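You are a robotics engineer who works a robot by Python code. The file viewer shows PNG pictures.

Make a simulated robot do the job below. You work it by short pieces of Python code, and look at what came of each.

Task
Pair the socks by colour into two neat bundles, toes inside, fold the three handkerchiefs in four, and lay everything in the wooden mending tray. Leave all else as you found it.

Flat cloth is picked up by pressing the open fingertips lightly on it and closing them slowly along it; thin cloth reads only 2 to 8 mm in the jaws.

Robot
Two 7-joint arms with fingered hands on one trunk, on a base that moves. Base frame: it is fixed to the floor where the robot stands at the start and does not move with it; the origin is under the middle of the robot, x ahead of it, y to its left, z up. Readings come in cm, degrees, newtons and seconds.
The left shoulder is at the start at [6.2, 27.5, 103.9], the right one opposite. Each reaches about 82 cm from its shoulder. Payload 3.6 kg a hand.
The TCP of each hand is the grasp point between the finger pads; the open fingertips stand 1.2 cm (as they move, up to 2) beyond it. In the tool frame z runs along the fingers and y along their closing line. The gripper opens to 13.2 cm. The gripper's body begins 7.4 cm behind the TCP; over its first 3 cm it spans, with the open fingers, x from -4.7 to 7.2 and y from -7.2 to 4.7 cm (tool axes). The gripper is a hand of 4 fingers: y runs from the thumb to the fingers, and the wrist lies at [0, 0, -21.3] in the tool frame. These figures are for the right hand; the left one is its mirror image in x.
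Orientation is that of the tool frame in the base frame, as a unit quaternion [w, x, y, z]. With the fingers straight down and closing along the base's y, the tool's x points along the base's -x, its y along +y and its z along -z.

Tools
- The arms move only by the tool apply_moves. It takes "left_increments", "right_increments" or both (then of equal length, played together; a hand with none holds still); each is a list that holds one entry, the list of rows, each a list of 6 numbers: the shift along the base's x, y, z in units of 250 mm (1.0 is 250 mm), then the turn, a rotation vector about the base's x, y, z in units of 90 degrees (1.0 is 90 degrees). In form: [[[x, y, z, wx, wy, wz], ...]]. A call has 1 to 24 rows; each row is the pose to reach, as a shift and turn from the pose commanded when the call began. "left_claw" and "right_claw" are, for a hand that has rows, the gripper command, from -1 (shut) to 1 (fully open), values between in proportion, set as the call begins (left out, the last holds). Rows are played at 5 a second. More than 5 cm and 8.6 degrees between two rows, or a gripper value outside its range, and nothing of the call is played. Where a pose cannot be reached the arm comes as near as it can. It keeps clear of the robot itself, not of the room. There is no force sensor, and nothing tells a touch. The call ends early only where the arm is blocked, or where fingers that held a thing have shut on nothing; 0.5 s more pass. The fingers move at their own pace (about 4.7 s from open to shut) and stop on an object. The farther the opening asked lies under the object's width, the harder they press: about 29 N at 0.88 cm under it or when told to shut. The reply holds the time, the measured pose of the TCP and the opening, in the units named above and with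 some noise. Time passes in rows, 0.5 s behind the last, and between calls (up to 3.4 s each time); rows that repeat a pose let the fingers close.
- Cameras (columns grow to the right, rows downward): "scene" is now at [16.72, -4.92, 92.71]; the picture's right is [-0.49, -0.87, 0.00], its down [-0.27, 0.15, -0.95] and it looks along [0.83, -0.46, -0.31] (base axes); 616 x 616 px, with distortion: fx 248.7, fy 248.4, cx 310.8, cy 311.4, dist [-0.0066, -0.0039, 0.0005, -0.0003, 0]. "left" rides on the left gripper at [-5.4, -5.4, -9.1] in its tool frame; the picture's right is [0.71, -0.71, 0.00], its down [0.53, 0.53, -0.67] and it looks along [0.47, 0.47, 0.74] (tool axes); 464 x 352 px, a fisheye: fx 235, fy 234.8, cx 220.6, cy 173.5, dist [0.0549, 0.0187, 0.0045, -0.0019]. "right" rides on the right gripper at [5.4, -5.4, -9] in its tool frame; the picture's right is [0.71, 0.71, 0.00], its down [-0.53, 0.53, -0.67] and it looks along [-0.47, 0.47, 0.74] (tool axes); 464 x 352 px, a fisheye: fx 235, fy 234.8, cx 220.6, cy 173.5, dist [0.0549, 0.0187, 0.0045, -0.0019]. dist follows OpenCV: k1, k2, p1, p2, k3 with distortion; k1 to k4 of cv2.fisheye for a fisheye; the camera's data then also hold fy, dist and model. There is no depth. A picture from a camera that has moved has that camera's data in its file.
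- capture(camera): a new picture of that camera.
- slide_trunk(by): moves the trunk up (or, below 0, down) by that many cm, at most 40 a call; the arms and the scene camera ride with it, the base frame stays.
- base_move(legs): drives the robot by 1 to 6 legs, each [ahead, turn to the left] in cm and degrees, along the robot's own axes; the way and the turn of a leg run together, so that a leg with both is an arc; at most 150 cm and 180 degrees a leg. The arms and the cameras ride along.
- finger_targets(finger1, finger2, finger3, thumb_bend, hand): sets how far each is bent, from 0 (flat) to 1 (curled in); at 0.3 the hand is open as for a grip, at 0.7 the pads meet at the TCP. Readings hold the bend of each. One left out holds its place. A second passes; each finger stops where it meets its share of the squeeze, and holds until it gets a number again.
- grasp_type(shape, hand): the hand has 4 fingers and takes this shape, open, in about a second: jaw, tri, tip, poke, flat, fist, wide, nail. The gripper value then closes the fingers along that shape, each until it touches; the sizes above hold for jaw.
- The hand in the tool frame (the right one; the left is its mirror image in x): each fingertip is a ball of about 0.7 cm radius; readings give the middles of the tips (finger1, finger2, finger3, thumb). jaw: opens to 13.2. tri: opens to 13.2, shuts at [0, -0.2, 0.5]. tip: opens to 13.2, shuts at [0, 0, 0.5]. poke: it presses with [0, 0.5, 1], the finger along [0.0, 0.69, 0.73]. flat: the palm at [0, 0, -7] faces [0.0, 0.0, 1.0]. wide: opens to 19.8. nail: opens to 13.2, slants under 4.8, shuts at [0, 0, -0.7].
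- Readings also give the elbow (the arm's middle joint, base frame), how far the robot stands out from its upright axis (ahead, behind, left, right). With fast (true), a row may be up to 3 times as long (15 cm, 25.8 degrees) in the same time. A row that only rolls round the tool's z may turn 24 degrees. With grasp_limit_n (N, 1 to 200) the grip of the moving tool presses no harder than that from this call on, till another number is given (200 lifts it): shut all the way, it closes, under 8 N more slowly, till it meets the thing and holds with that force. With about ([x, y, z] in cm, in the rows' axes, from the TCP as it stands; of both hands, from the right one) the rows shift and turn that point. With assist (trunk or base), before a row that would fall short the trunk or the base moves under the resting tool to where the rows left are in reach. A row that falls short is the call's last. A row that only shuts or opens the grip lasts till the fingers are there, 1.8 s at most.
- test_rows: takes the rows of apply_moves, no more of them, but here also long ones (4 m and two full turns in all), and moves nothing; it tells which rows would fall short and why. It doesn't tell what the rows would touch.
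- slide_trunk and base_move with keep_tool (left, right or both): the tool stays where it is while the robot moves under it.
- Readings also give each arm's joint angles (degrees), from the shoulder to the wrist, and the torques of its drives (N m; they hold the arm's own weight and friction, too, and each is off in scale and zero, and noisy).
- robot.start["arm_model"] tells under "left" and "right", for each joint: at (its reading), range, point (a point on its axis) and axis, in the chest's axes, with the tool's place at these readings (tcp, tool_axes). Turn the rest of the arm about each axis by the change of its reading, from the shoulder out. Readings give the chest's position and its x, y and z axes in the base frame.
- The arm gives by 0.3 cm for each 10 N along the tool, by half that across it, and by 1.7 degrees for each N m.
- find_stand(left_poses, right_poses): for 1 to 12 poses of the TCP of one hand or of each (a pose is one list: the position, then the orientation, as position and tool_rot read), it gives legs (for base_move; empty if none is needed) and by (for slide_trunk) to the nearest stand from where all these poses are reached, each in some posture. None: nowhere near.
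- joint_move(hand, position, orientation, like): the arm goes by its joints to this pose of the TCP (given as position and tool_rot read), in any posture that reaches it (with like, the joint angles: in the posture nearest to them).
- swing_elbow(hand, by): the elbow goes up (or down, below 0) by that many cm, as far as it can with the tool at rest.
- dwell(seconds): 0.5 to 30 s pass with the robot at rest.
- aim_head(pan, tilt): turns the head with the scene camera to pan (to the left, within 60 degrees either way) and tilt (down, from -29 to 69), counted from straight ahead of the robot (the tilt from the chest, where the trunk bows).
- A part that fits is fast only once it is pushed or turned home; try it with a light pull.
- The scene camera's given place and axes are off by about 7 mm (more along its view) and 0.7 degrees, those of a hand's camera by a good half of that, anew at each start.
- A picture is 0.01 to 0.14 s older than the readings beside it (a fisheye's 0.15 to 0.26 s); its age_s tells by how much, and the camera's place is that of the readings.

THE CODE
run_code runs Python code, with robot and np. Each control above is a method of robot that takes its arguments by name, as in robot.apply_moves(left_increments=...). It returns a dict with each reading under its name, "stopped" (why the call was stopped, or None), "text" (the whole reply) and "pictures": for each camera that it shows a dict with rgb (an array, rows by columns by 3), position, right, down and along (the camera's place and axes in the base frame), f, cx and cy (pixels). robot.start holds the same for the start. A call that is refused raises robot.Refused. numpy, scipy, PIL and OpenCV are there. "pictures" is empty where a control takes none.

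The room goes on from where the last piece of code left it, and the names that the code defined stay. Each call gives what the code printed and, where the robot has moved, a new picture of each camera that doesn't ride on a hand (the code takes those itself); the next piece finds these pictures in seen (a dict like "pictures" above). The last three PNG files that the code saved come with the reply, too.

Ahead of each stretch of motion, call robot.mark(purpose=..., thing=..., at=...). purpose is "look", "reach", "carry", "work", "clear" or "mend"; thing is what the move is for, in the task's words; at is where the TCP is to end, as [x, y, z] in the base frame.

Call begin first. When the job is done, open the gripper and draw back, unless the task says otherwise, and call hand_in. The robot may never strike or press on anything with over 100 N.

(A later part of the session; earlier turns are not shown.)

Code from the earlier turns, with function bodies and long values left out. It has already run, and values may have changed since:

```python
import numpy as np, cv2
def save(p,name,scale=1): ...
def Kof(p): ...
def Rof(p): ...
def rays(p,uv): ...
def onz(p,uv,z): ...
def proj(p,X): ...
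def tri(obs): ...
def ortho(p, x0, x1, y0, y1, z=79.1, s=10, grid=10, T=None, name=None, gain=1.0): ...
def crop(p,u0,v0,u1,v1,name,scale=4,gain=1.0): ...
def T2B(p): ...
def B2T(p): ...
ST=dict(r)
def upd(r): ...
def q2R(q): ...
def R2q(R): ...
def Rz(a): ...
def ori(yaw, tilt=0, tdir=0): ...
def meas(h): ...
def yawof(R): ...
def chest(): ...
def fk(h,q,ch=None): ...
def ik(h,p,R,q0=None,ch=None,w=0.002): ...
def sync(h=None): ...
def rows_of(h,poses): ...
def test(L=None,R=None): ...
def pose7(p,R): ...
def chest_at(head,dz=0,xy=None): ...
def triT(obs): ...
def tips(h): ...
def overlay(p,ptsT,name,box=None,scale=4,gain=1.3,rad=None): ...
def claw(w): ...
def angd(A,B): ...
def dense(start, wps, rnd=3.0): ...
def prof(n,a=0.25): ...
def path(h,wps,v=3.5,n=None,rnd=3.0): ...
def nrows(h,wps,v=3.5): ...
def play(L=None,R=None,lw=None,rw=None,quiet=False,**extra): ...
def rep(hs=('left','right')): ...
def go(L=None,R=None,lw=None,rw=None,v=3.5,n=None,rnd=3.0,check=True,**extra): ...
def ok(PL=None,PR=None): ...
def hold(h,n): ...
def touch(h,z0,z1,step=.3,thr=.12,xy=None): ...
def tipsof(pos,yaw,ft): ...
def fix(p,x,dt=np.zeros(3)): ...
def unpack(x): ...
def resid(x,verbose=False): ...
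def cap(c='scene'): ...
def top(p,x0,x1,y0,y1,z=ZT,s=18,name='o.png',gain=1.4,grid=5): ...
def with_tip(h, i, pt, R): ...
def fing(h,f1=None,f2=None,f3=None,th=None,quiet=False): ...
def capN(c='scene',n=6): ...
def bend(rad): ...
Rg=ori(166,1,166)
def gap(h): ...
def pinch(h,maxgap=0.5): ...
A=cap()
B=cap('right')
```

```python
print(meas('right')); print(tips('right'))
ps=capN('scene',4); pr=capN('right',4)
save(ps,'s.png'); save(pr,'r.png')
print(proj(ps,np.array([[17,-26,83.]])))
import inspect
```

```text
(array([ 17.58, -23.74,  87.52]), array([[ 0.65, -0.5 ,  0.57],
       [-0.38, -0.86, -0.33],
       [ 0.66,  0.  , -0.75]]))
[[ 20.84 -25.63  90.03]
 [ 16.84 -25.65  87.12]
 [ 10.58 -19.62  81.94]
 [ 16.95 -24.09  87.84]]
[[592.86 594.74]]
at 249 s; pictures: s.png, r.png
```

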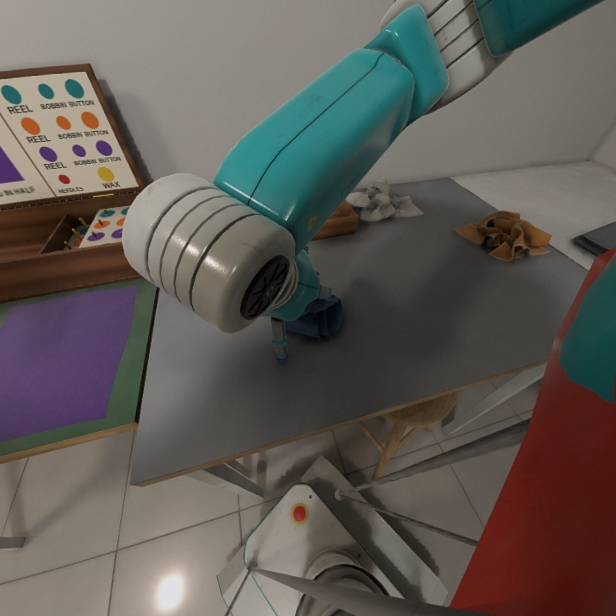

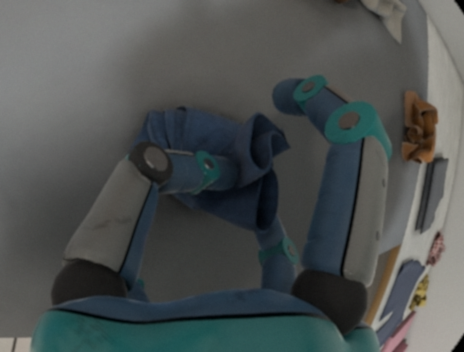

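```python
crop(pr,110,60,350,260,'r.png',scale=4,gain=2.0)
crop(ps,260,250,380,380,'s.png',scale=7,gain=2.2)
top(pr,5,32,-40,-14,z=83,s=28,name='o.png',gain=2.0,grid=2)
print(ST['right_joints'] if 'right_joints' in ST else [k for k in ST])
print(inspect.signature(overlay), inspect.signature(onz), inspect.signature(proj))
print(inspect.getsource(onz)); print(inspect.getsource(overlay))
```

```text
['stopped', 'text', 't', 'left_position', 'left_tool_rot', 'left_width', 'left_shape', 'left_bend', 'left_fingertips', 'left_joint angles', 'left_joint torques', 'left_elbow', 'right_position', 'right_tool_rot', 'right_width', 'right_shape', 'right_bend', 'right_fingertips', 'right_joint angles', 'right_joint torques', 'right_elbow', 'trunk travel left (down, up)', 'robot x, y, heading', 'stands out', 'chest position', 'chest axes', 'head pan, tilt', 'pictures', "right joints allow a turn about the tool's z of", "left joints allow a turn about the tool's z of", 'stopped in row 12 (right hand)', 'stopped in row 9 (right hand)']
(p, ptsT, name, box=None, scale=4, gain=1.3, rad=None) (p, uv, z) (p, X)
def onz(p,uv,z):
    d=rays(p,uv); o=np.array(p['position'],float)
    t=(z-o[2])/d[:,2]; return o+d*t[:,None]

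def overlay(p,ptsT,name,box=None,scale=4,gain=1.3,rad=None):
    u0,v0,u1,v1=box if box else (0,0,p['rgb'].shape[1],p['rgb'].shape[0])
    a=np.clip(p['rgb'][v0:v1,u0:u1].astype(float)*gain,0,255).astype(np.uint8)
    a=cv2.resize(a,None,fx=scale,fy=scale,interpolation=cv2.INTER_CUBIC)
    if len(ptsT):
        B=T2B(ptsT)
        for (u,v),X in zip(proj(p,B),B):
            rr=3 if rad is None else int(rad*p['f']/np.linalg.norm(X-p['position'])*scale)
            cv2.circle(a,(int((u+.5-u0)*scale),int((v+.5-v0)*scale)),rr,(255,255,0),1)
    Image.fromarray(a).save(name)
at 249 s; pictures: r.png, s.png, o.png
```

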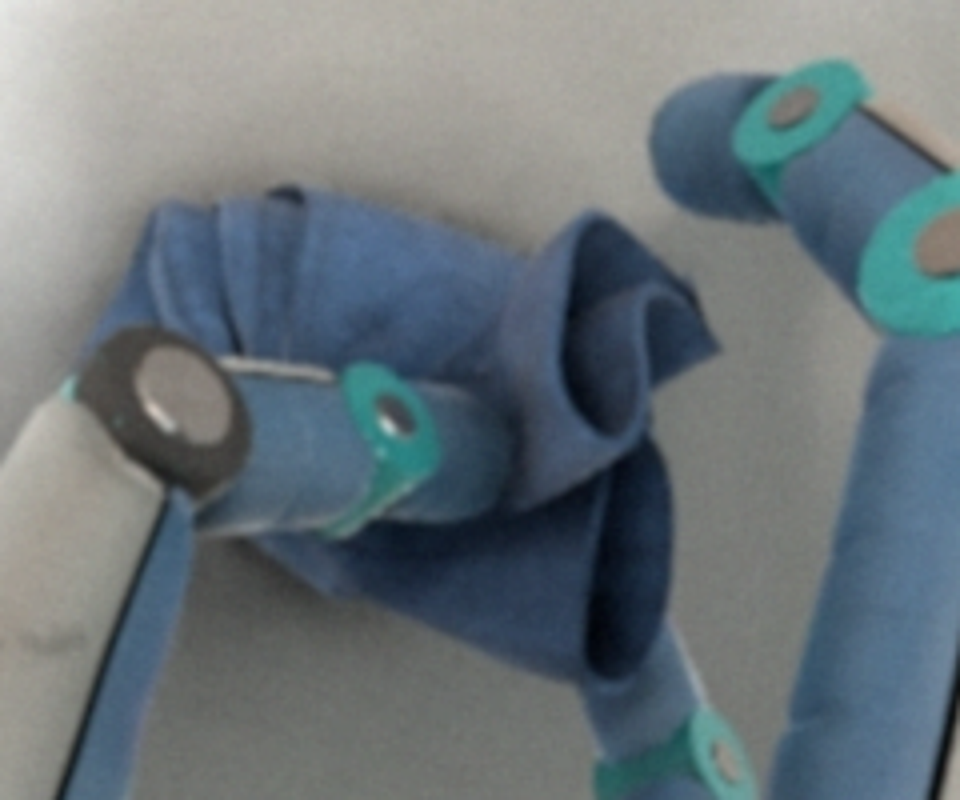

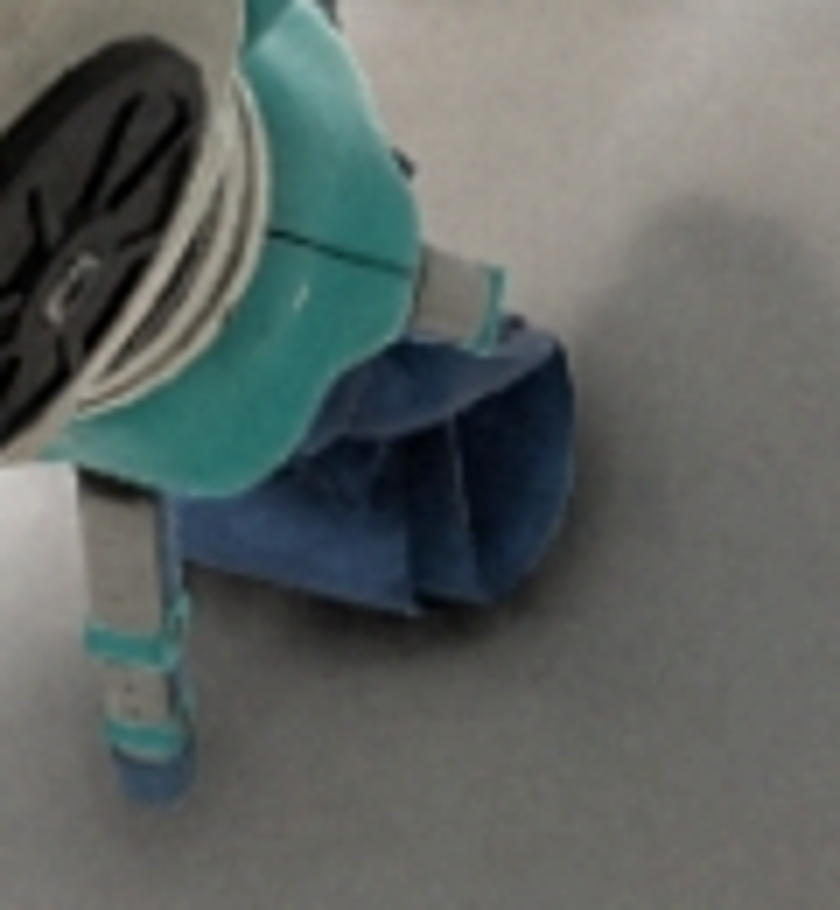

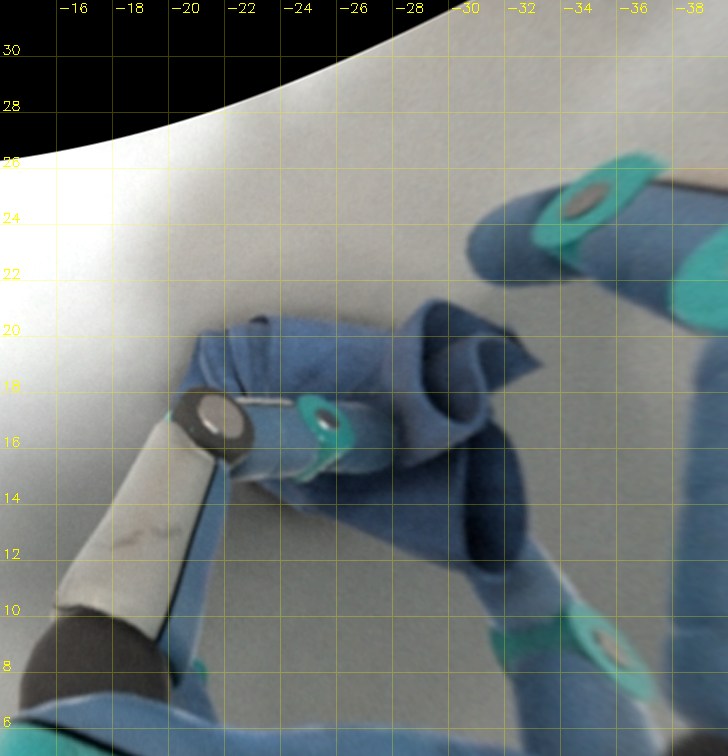

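```python
uv=np.array([[182,560],[418,612],[490,603],[572,450],[560,340],[405,440],[450,420],[310,455]])/7+np.array([260,250])-0.5
for z in (80.2,82,84,86): print(z,np.round(B2T(onz(ps,uv,z))[:,:2],1).tolist())
print(B2T(ps['position']))
uv=np.array([[160,205],[300,188],[520,258],[85,350],[240,545],[340,600],[600,685],[670,560],[590,210],[720,350]])/4+np.array([110,60])-0.5
for z in (80.2,82,84,86,88): print(z,np.round(B2T(onz(pr,uv,z))[:,:2],1).tolist())
print(ST['right_joint angles'])
pl=capN('left',4); save(pl,'l.png'); print(proj(pl,T2B([[17,-26,83]])))
```

```text
80.2 [[16.3, -21.3], [13.4, -26.1], [13.2, -27.7], [16.9, -31.1], [20.4, -32.1], [18.3, -27.3], [18.6, -28.5], [18.5, -25.0]]
82 [[15.0, -21.2], [12.3, -25.7], [12.1, -27.2], [15.5, -30.4], [18.8, -31.3], [16.9, -26.8], [17.2, -28.0], [17.1, -24.6]]
84 [[13.5, -21.0], [11.0, -25.2], [10.8, -26.7], [14.0, -29.6], [17.1, -30.5], [15.3, -26.3], [15.6, -27.4], [15.5, -24.2]]
86 [[12.1, -20.9], [9.7, -24.8], [9.5, -26.1], [12.5, -28.9], [15.4, -29.7], [13.7, -25.8], [14.0, -26.8], [13.9, -23.9]]
[ -7.38 -18.79 112.68]
80.2 [[20.4, -21.7], [21.1, -24.4], [20.4, -29.6], [17.6, -20.6], [14.0, -23.9], [12.7, -26.2], [10.1, -33.6], [13.4, -35.4], [21.8, -31.4], [19.0, -36.1]]
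82 [[20.2, -21.4], [20.9, -23.8], [20.2, -28.5], [17.7, -20.4], [14.4, -23.3], [13.3, -25.4], [11.0, -32.1], [14.0, -33.7], [21.5, -30.1], [19.0, -34.3]]
84 [[20.0, -21.0], [20.6, -23.1], [20.0, -27.3], [17.8, -20.1], [14.9, -22.7], [14.0, -24.5], [11.9, -30.4], [14.5, -31.8], [21.1, -28.6], [18.9, -32.3]]
86 [[19.8, -20.7], [20.3, -22.5], [19.8, -26.0], [17.9, -19.9], [15.4, -22.1], [14.6, -23.7], [12.9, -28.7], [15.1, -29.9], [20.7, -27.2], [18.9, -30.3]]
88 [[19.6, -20.3], [20.0, -21.8], [19.6, -24.8], [18.0, -19.7], [15.9, -21.5], [15.3, -22.8], [13.8, -27.0], [15.7, -28.0], [20.4, -25.7], [18.8, -28.4]]
[55.2, 32.8, -92.4, 115.3, -143.4, 115.2, 67.4]
[[295.7  211.21]]
at 249 s; pictures: l.png
```

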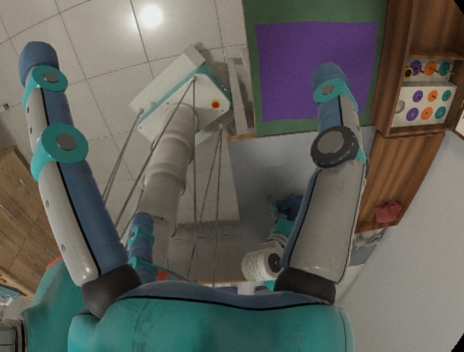

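```python
robot.mark(purpose='work',thing='blue socks',at=list(T2B([16.3,-23.2,87.0])))
r=go(R=[([16.3,-23.2,87.0],ori(150,40,-30))],n=3)
print(meas('right')[0]); print(tips('right'))
fing('right',f2=0.47,th=0.5)
print(tips('right'))
ps=capN('scene',4); pr=capN('right',4)
crop(pr,110,60,350,260,'r.png',scale=4,gain=2.0)
crop(ps,260,250,380,380,'s.png',scale=7,gain=2.2)
top(pr,5,32,-40,-14,z=84,s=28,name='o.png',gain=2.0,grid=2)
```

```text
t=250.1 right p=[ 16.34 -23.27  86.98] err=[ 0.04 -0.07 -0.02] aerr=0.4 yaw=150 w=3.16 bend=[0.47, 0.62, 0.0, 0.81] tips=[-0.03, 2.02, 0.51],[-0.07, 0.62, -0.49]
     q=[58.3, 30.9, -96.5, 115.2, -140.0, 112.8, 72.5] tq=[8.5, 2.2, 4.07, 2.48, -0.01, 0.58, -0.03]
[ 16.34 -23.27  86.98]
[[ 19.62 -25.19  89.43]
 [ 15.6  -25.17  86.56]
 [  9.29 -19.08  81.51]
 [ 15.71 -23.62  87.31]]
right [0.47, 0.47, 0.0, 0.49] [[4.48, 0.0, 0.58], [0.01, 4.43, 0.5], [-9.8, -0.06, -1.13], [0.1, -4.02, 0.44]]
[[ 19.63 -25.19  89.43]
 [ 14.41 -27.27  86.6 ]
 [  9.27 -19.08  81.54]
 [ 18.67 -19.97  86.73]]
at 252 s; pictures: scene, r.png, s.png, o.png
```

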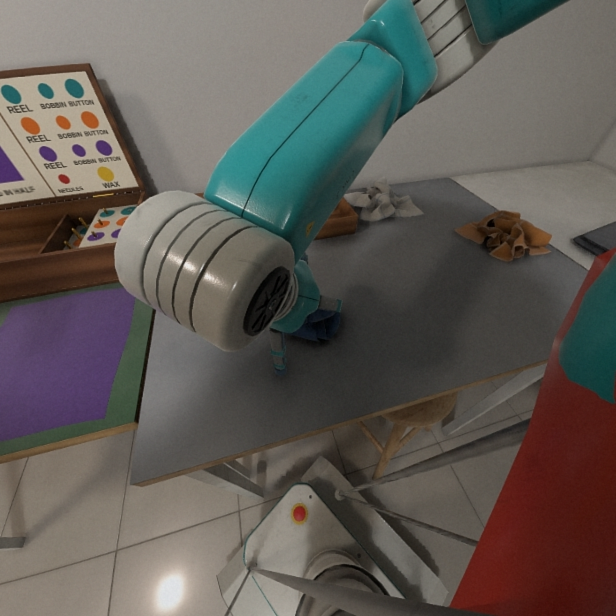

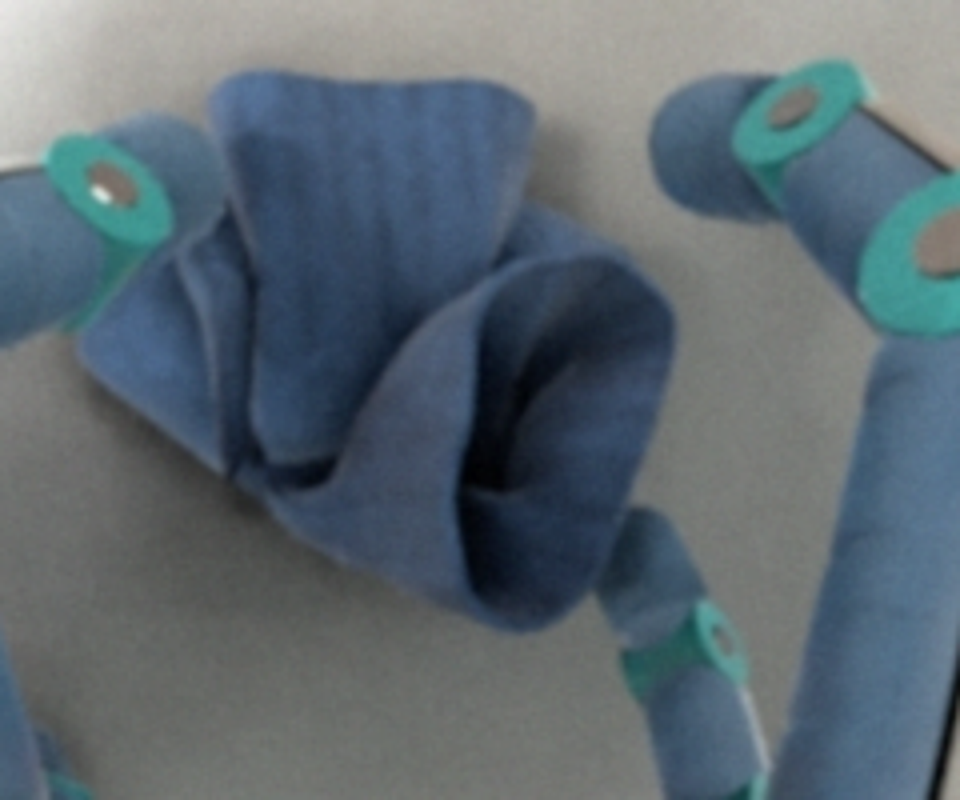

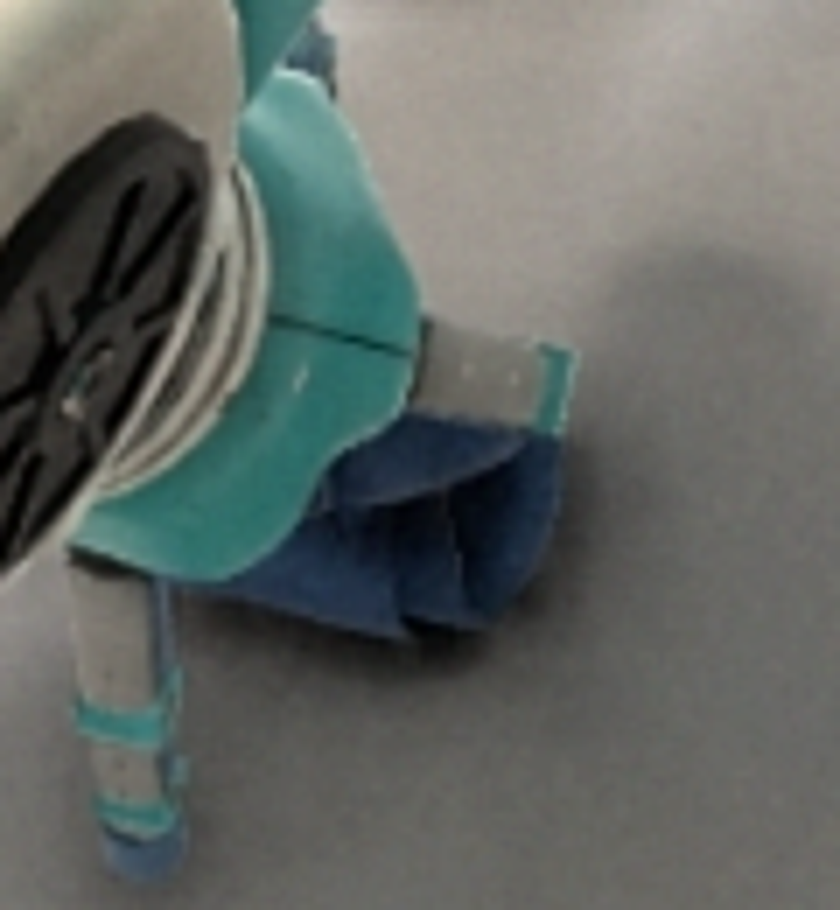

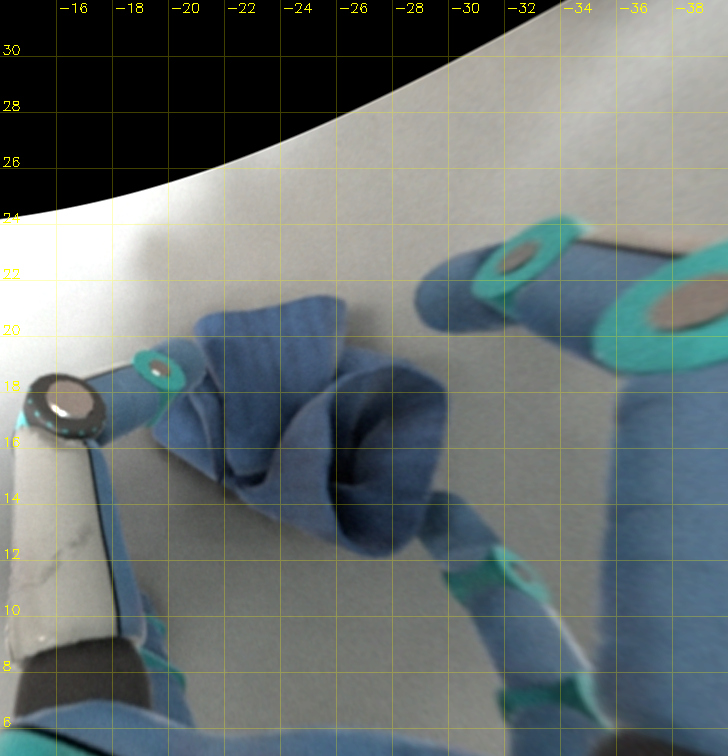

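```python
robot.mark(purpose='clear',thing='blue socks',at=list(T2B([18,-25,94])))
r=go(R=[([16.0,-23.3,90.5],ori(150,36,-30)),([18,-25,94],ori(150,15,-30))],v=3)
ps=capN('scene',4); pr2=capN('right',4)
save(ps,'s0.png')
crop(pr2,130,100,330,300,'r.png',scale=5,gain=2.0)
crop(ps,260,260,380,370,'s.png',scale=8,gain=2.2)
top(pr2,5,32,-40,-14,z=84,s=28,name='o.png',gain=2.0,grid=2)
```

```text
t=253.4 right p=[ 18.07 -25.06  94.  ] err=[ 0.07 -0.06  0.  ] aerr=0.2 yaw=150 w=4.52 bend=[0.47, 0.47, 0.0, 0.49] tips=[-0.09, 4.51, 0.57],[0.1, -4.02, 0.44]
     q=[68.7, 56.0, -89.1, 130.0, -118.8, 86.9, 61.7] tq=[9.03, 4.15, 4.59, 1.61, -0.02, 0.11, -0.04]
at 253 s; pictures: scene, r.png, s.png, o.png
```

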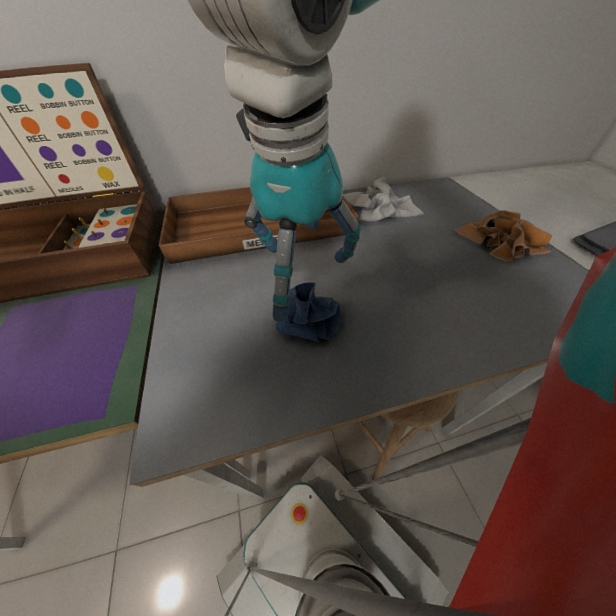

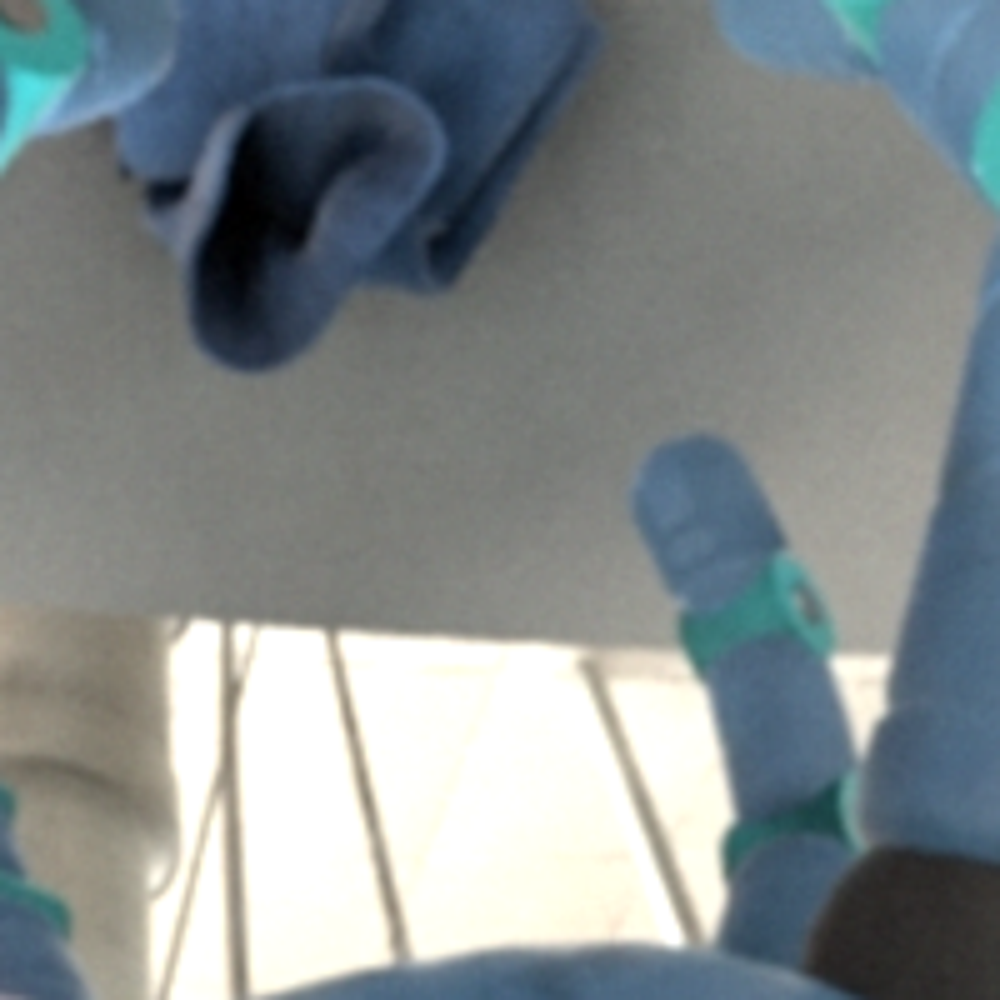

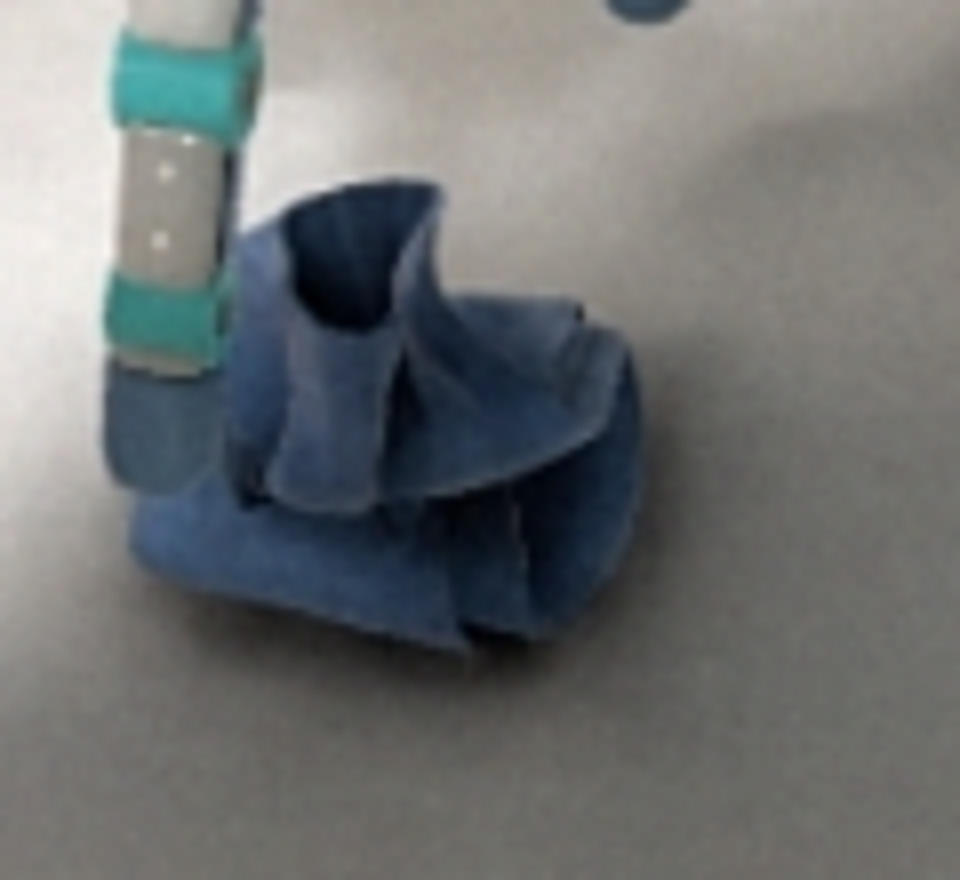

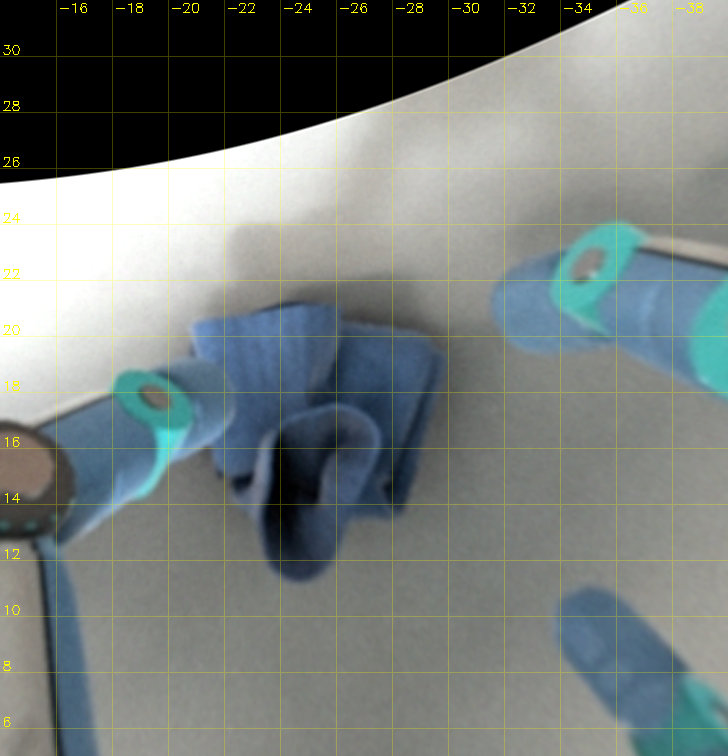

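```python
S=lambda u,v:(u/8+260-.5,v/8+260-.5); H=lambda u,v:(u/5+130-.5,v/5+100-.5)
for nm,a,b in [('rim front',S(345,330),H(250,368)),('rim back',S(400,180),H(350,78)),('rim right',S(440,190),H(440,140)),('far right corner',S(630,340),H(598,35)),('near right',S(530,640),H(440,290)),('near crease r',S(470,650),H(370,285))]:
    print(nm,triT([(ps,a),(pr2,b)]))
crop(pr2,110,30,310,200,'r.png',scale=5,gain=2.0)
pl=capN('left',4); u,v=proj(pl,T2B([[17,-25,84]]))[0]; crop(pl,int(u)-30,int(v)-30,int(u)+30,int(v)+30,'l.png',scale=12,gain=2.0)
print(B2T(pr2['position']),B2T(pl['position']))
```

```text
rim front (array([ 14.02, -24.01,  88.62]), array([0.2, 0.2]))
rim back (array([ 18.36, -25.47,  87.42]), array([0.49, 0.49]))
rim right (array([ 17.77, -26.53,  87.59]), array([0.02, 0.02]))
far right corner (array([ 18.65, -30.98,  81.17]), array([0.12, 0.12]))
near right (array([ 12.33, -27.87,  81.05]), array([1.13, 1.13]))
near crease r (array([ 12.26, -26.47,  81.18]), array([0.93, 0.93]))
[ 23.04 -22.24 104.26] [  3.67  30.14 125.69]
at 253 s; pictures: r.png, l.png
```

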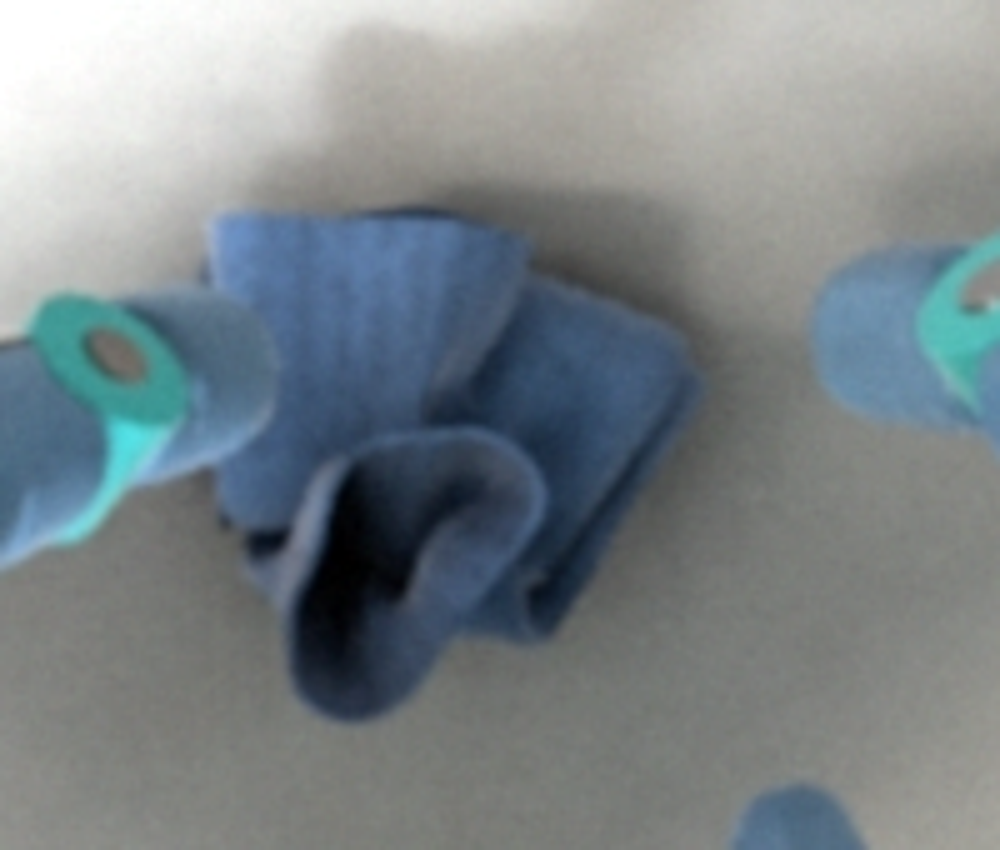

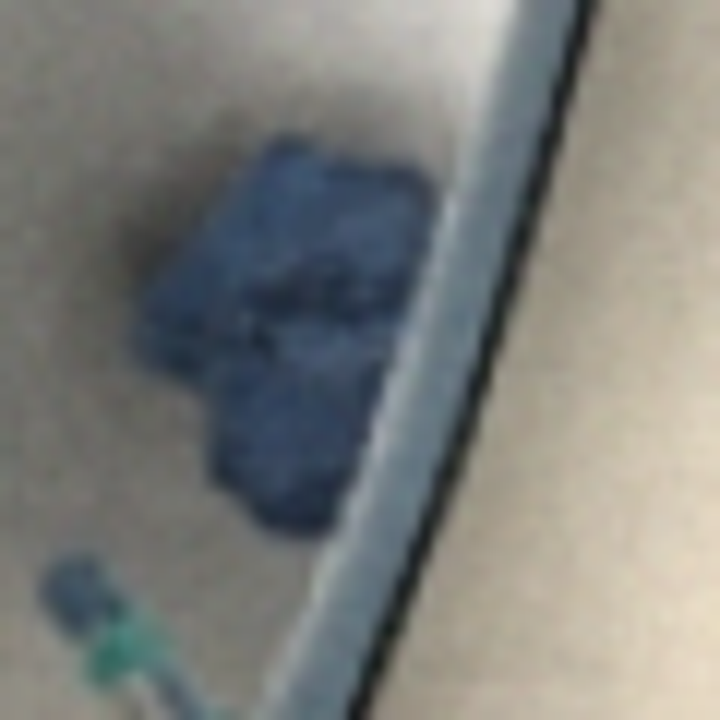

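```python
H1=lambda u,v:(u/4+110-.5,v/4+60-.5); H2=lambda u,v:(u/5+110-.5,v/5+30-.5)
for nm,a,b in [('flap L',H1(212,92),H2(213,218)),('flap R',H1(535,105),H2(528,240)),('flap root',H1(275,462),H2(240,528)),('dark',H1(300,472),H2(262,543))]:
    print(nm,triT([(pr,a),(pr2,b)]))
overlay(ps,np.array([[20.5,-21,84],[21,-25.5,84],[15,-22,84]]),'s.png',box=(260,260,380,370),scale=8,gain=2.2)
print(tips('right'))
```

```text
flap L (array([ 20.38, -20.89,  84.09]), array([0.05, 0.05]))
flap R (array([ 21.1 , -25.99,  84.55]), array([0., 0.]))
flap root (array([ 15.26, -22.18,  84.88]), array([0.08, 0.08]))
dark (array([ 15.11, -22.58,  84.95]), array([0.04, 0.04]))
[[ 21.95 -27.3   94.6 ]
 [ 15.87 -29.    93.41]
 [  9.65 -20.13  92.56]
 [ 20.26 -21.69  93.61]]
at 253 s; pictures: s.png
```

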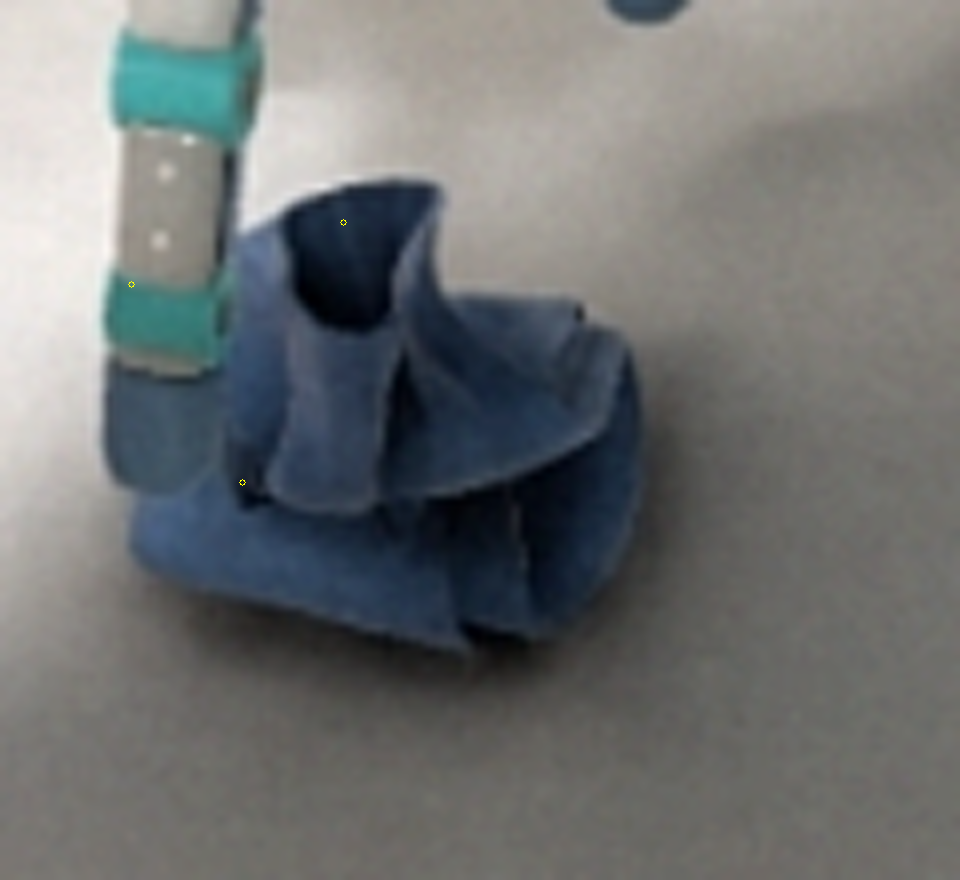

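```python
robot.mark(purpose='work',thing='blue socks',at=list(T2B([8,-23,87])))
fing('right',bend(5.6),bend(7.5),bend(7.0),bend(7.5))
W=lambda pt,t:with_tip('right',0,pt,ori(172,t,172))
P0=[W([23.6,-24.3,89],10),W([23.2,-24.2,83.5],16)]
P1=[W([21.6,-24.0,83.9],16),W([20.3,-23.9,85.4],16),W([18.3,-23.8,86.3],15),W([15.5,-23.6,86.5],12)]
for p in P0+P1: print(np.round(p[0],1), np.round([p[0]+p[1]@np.array(t) for t in ST['right_fingertips']],1).tolist())
print(test(None,path('right',P0+P1,n=14)))
```

```text
right [0.4, 0.33, 0.31, 0.31] [[5.54, -0.02, 0.51], [-0.06, 6.79, 0.66], [-7.25, 0.02, 0.54], [0.01, -7.43, 0.52]]
[ 18.3 -23.6  90.5] [[23.6, -24.3, 89.0], [17.2, -30.3, 89.8], [11.1, -22.6, 91.2], [19.2, -16.2, 90.0]]
[ 18.1 -23.5  85.5] [[23.2, -24.2, 83.5], [16.9, -30.2, 84.9], [11.0, -22.5, 87.0], [19.0, -16.1, 85.0]]
[ 16.5 -23.3  85.9] [[21.6, -24.0, 83.9], [15.3, -30.0, 85.3], [9.4, -22.3, 87.4], [17.4, -15.9, 85.4]]
[ 15.2 -23.2  87.4] [[20.3, -23.9, 85.4], [14.0, -29.9, 86.8], [8.1, -22.2, 88.9], [16.1, -15.8, 86.9]]
[ 13.1 -23.1  88.2] [[18.3, -23.8, 86.3], [12.0, -29.8, 87.6], [6.1, -22.1, 89.6], [14.0, -15.7, 87.7]]
[ 10.2 -22.9  88.2] [[15.5, -23.6, 86.5], [9.1, -29.6, 87.5], [3.1, -21.9, 89.1], [11.2, -15.5, 87.6]]
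every row is in reach
right fingertips at the last pose, as now bent (base frame): [[54.3, -19.4, 86.5], [46.6, -23.6, 87.6], [42.8, -14.6, 89.2], [52.1, -10.5, 87.7]]
at 255 s; pictures: scene
```

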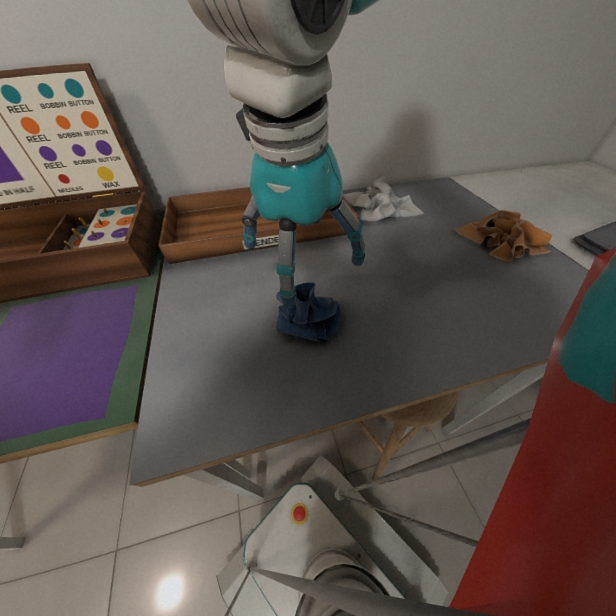

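```python
W=lambda pt,t:with_tip('right',0,pt,ori(172,t,195))
P0=[W([23.6,-24.3,89],11),W([23.2,-24.2,83.5],18)]
P1=[W([21.6,-24.0,83.9],18),W([20.3,-23.9,85.4],18),W([18.6,-23.8,86.3],17)]
r=go(R=P0+P1,v=2.2,rnd=1.0)
print(tips('right'))
ps=capN('scene',4); pr=capN('right',4)
crop(pr,110,30,350,260,'r.png',scale=4,gain=2.0)
crop(ps,260,260,380,370,'s.png',scale=8,gain=2.2)
```

```text
t=258.4 right p=[ 13.49 -23.02  88.23] err=[ 0.02 -0.07 -0.05] aerr=0.3 yaw=173 w=7.84 bend=[0.4, 0.28, 0.31, 0.31] tips=[0.02, 7.54, 0.49],[0.01, -7.46, 0.42]
     q=[62.0, 53.5, -88.0, 112.7, -94.4, 69.0, 17.1] tq=[9.53, 3.9, 4.81, 1.39, 0.18, 0.01, 0.08]
[[ 18.61 -23.88  86.23]
 [ 12.42 -30.49  88.59]
 [  6.44 -21.98  89.69]
 [ 14.31 -15.7   87.  ]]
at 261 s; pictures: scene, r.png, s.png
```

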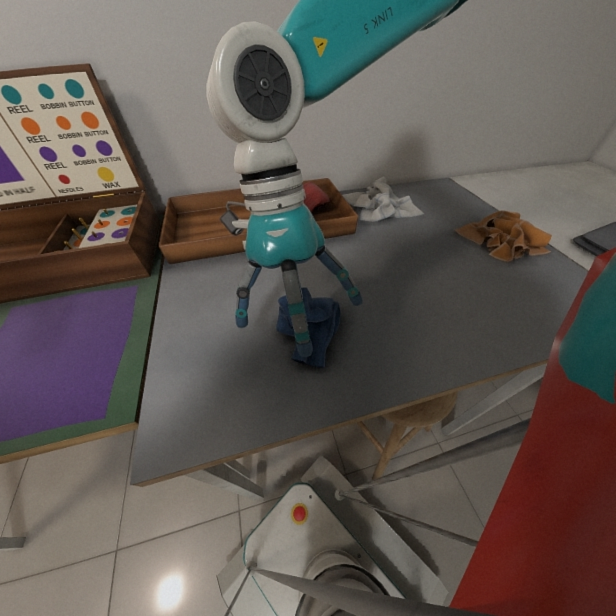

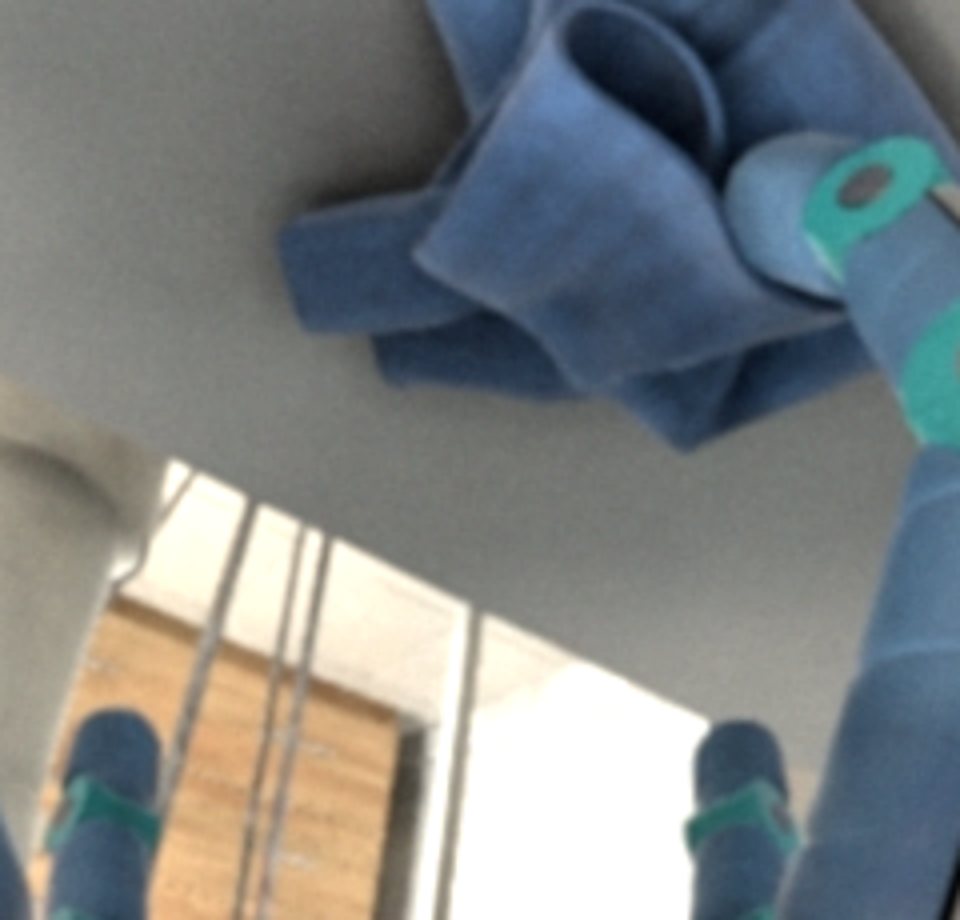

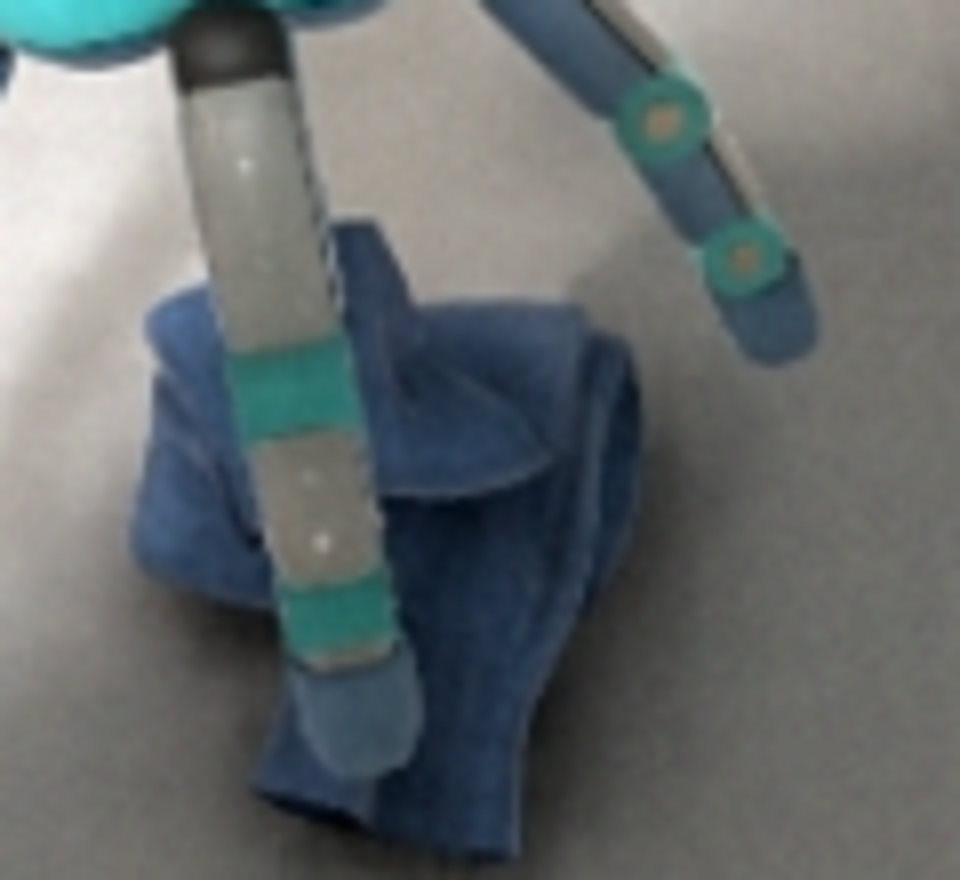

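```python
P=[W([16.2,-24.0,86.5],15),W([13.8,-24.3,86.1],12),W([12.0,-24.6,85.0],9),W([11.2,-24.7,85.2],9),W([11.5,-24.7,89],6),([14.5,-25,94],ori(165,0,0))]
r=go(R=P,v=2.2,rnd=1.0)
print(tips('right'))
ps=capN('scene',4); pr=capN('right',4)
crop(pr,110,0,350,230,'r.png',scale=4,gain=2.0)
crop(ps,260,270,380,380,'s.png',scale=8,gain=2.2)
top(pr,3,30,-40,-14,z=82,s=28,name='o.png',gain=2.0,grid=2)
```

```text
t=267.0 right p=[ 14.53 -25.01  94.  ] err=[ 0.03 -0.01  0.  ] aerr=0.1 yaw=165 w=7.84 bend=[0.4, 0.28, 0.31, 0.31] tips=[0.02, 7.54, 0.49],[0.01, -7.46, 0.42]
     q=[66.1, 62.0, -86.8, 132.3, -111.0, 74.1, 41.2] tq=[7.98, 4.35, 3.98, 1.2, -0.07, -0.02, 0.03]
[[ 19.89 -26.42  93.49]
 [ 12.61 -32.31  93.52]
 [  7.52 -23.16  93.46]
 [ 16.47 -17.81  93.57]]
at 267 s; pictures: scene, r.png, s.png, o.png
```

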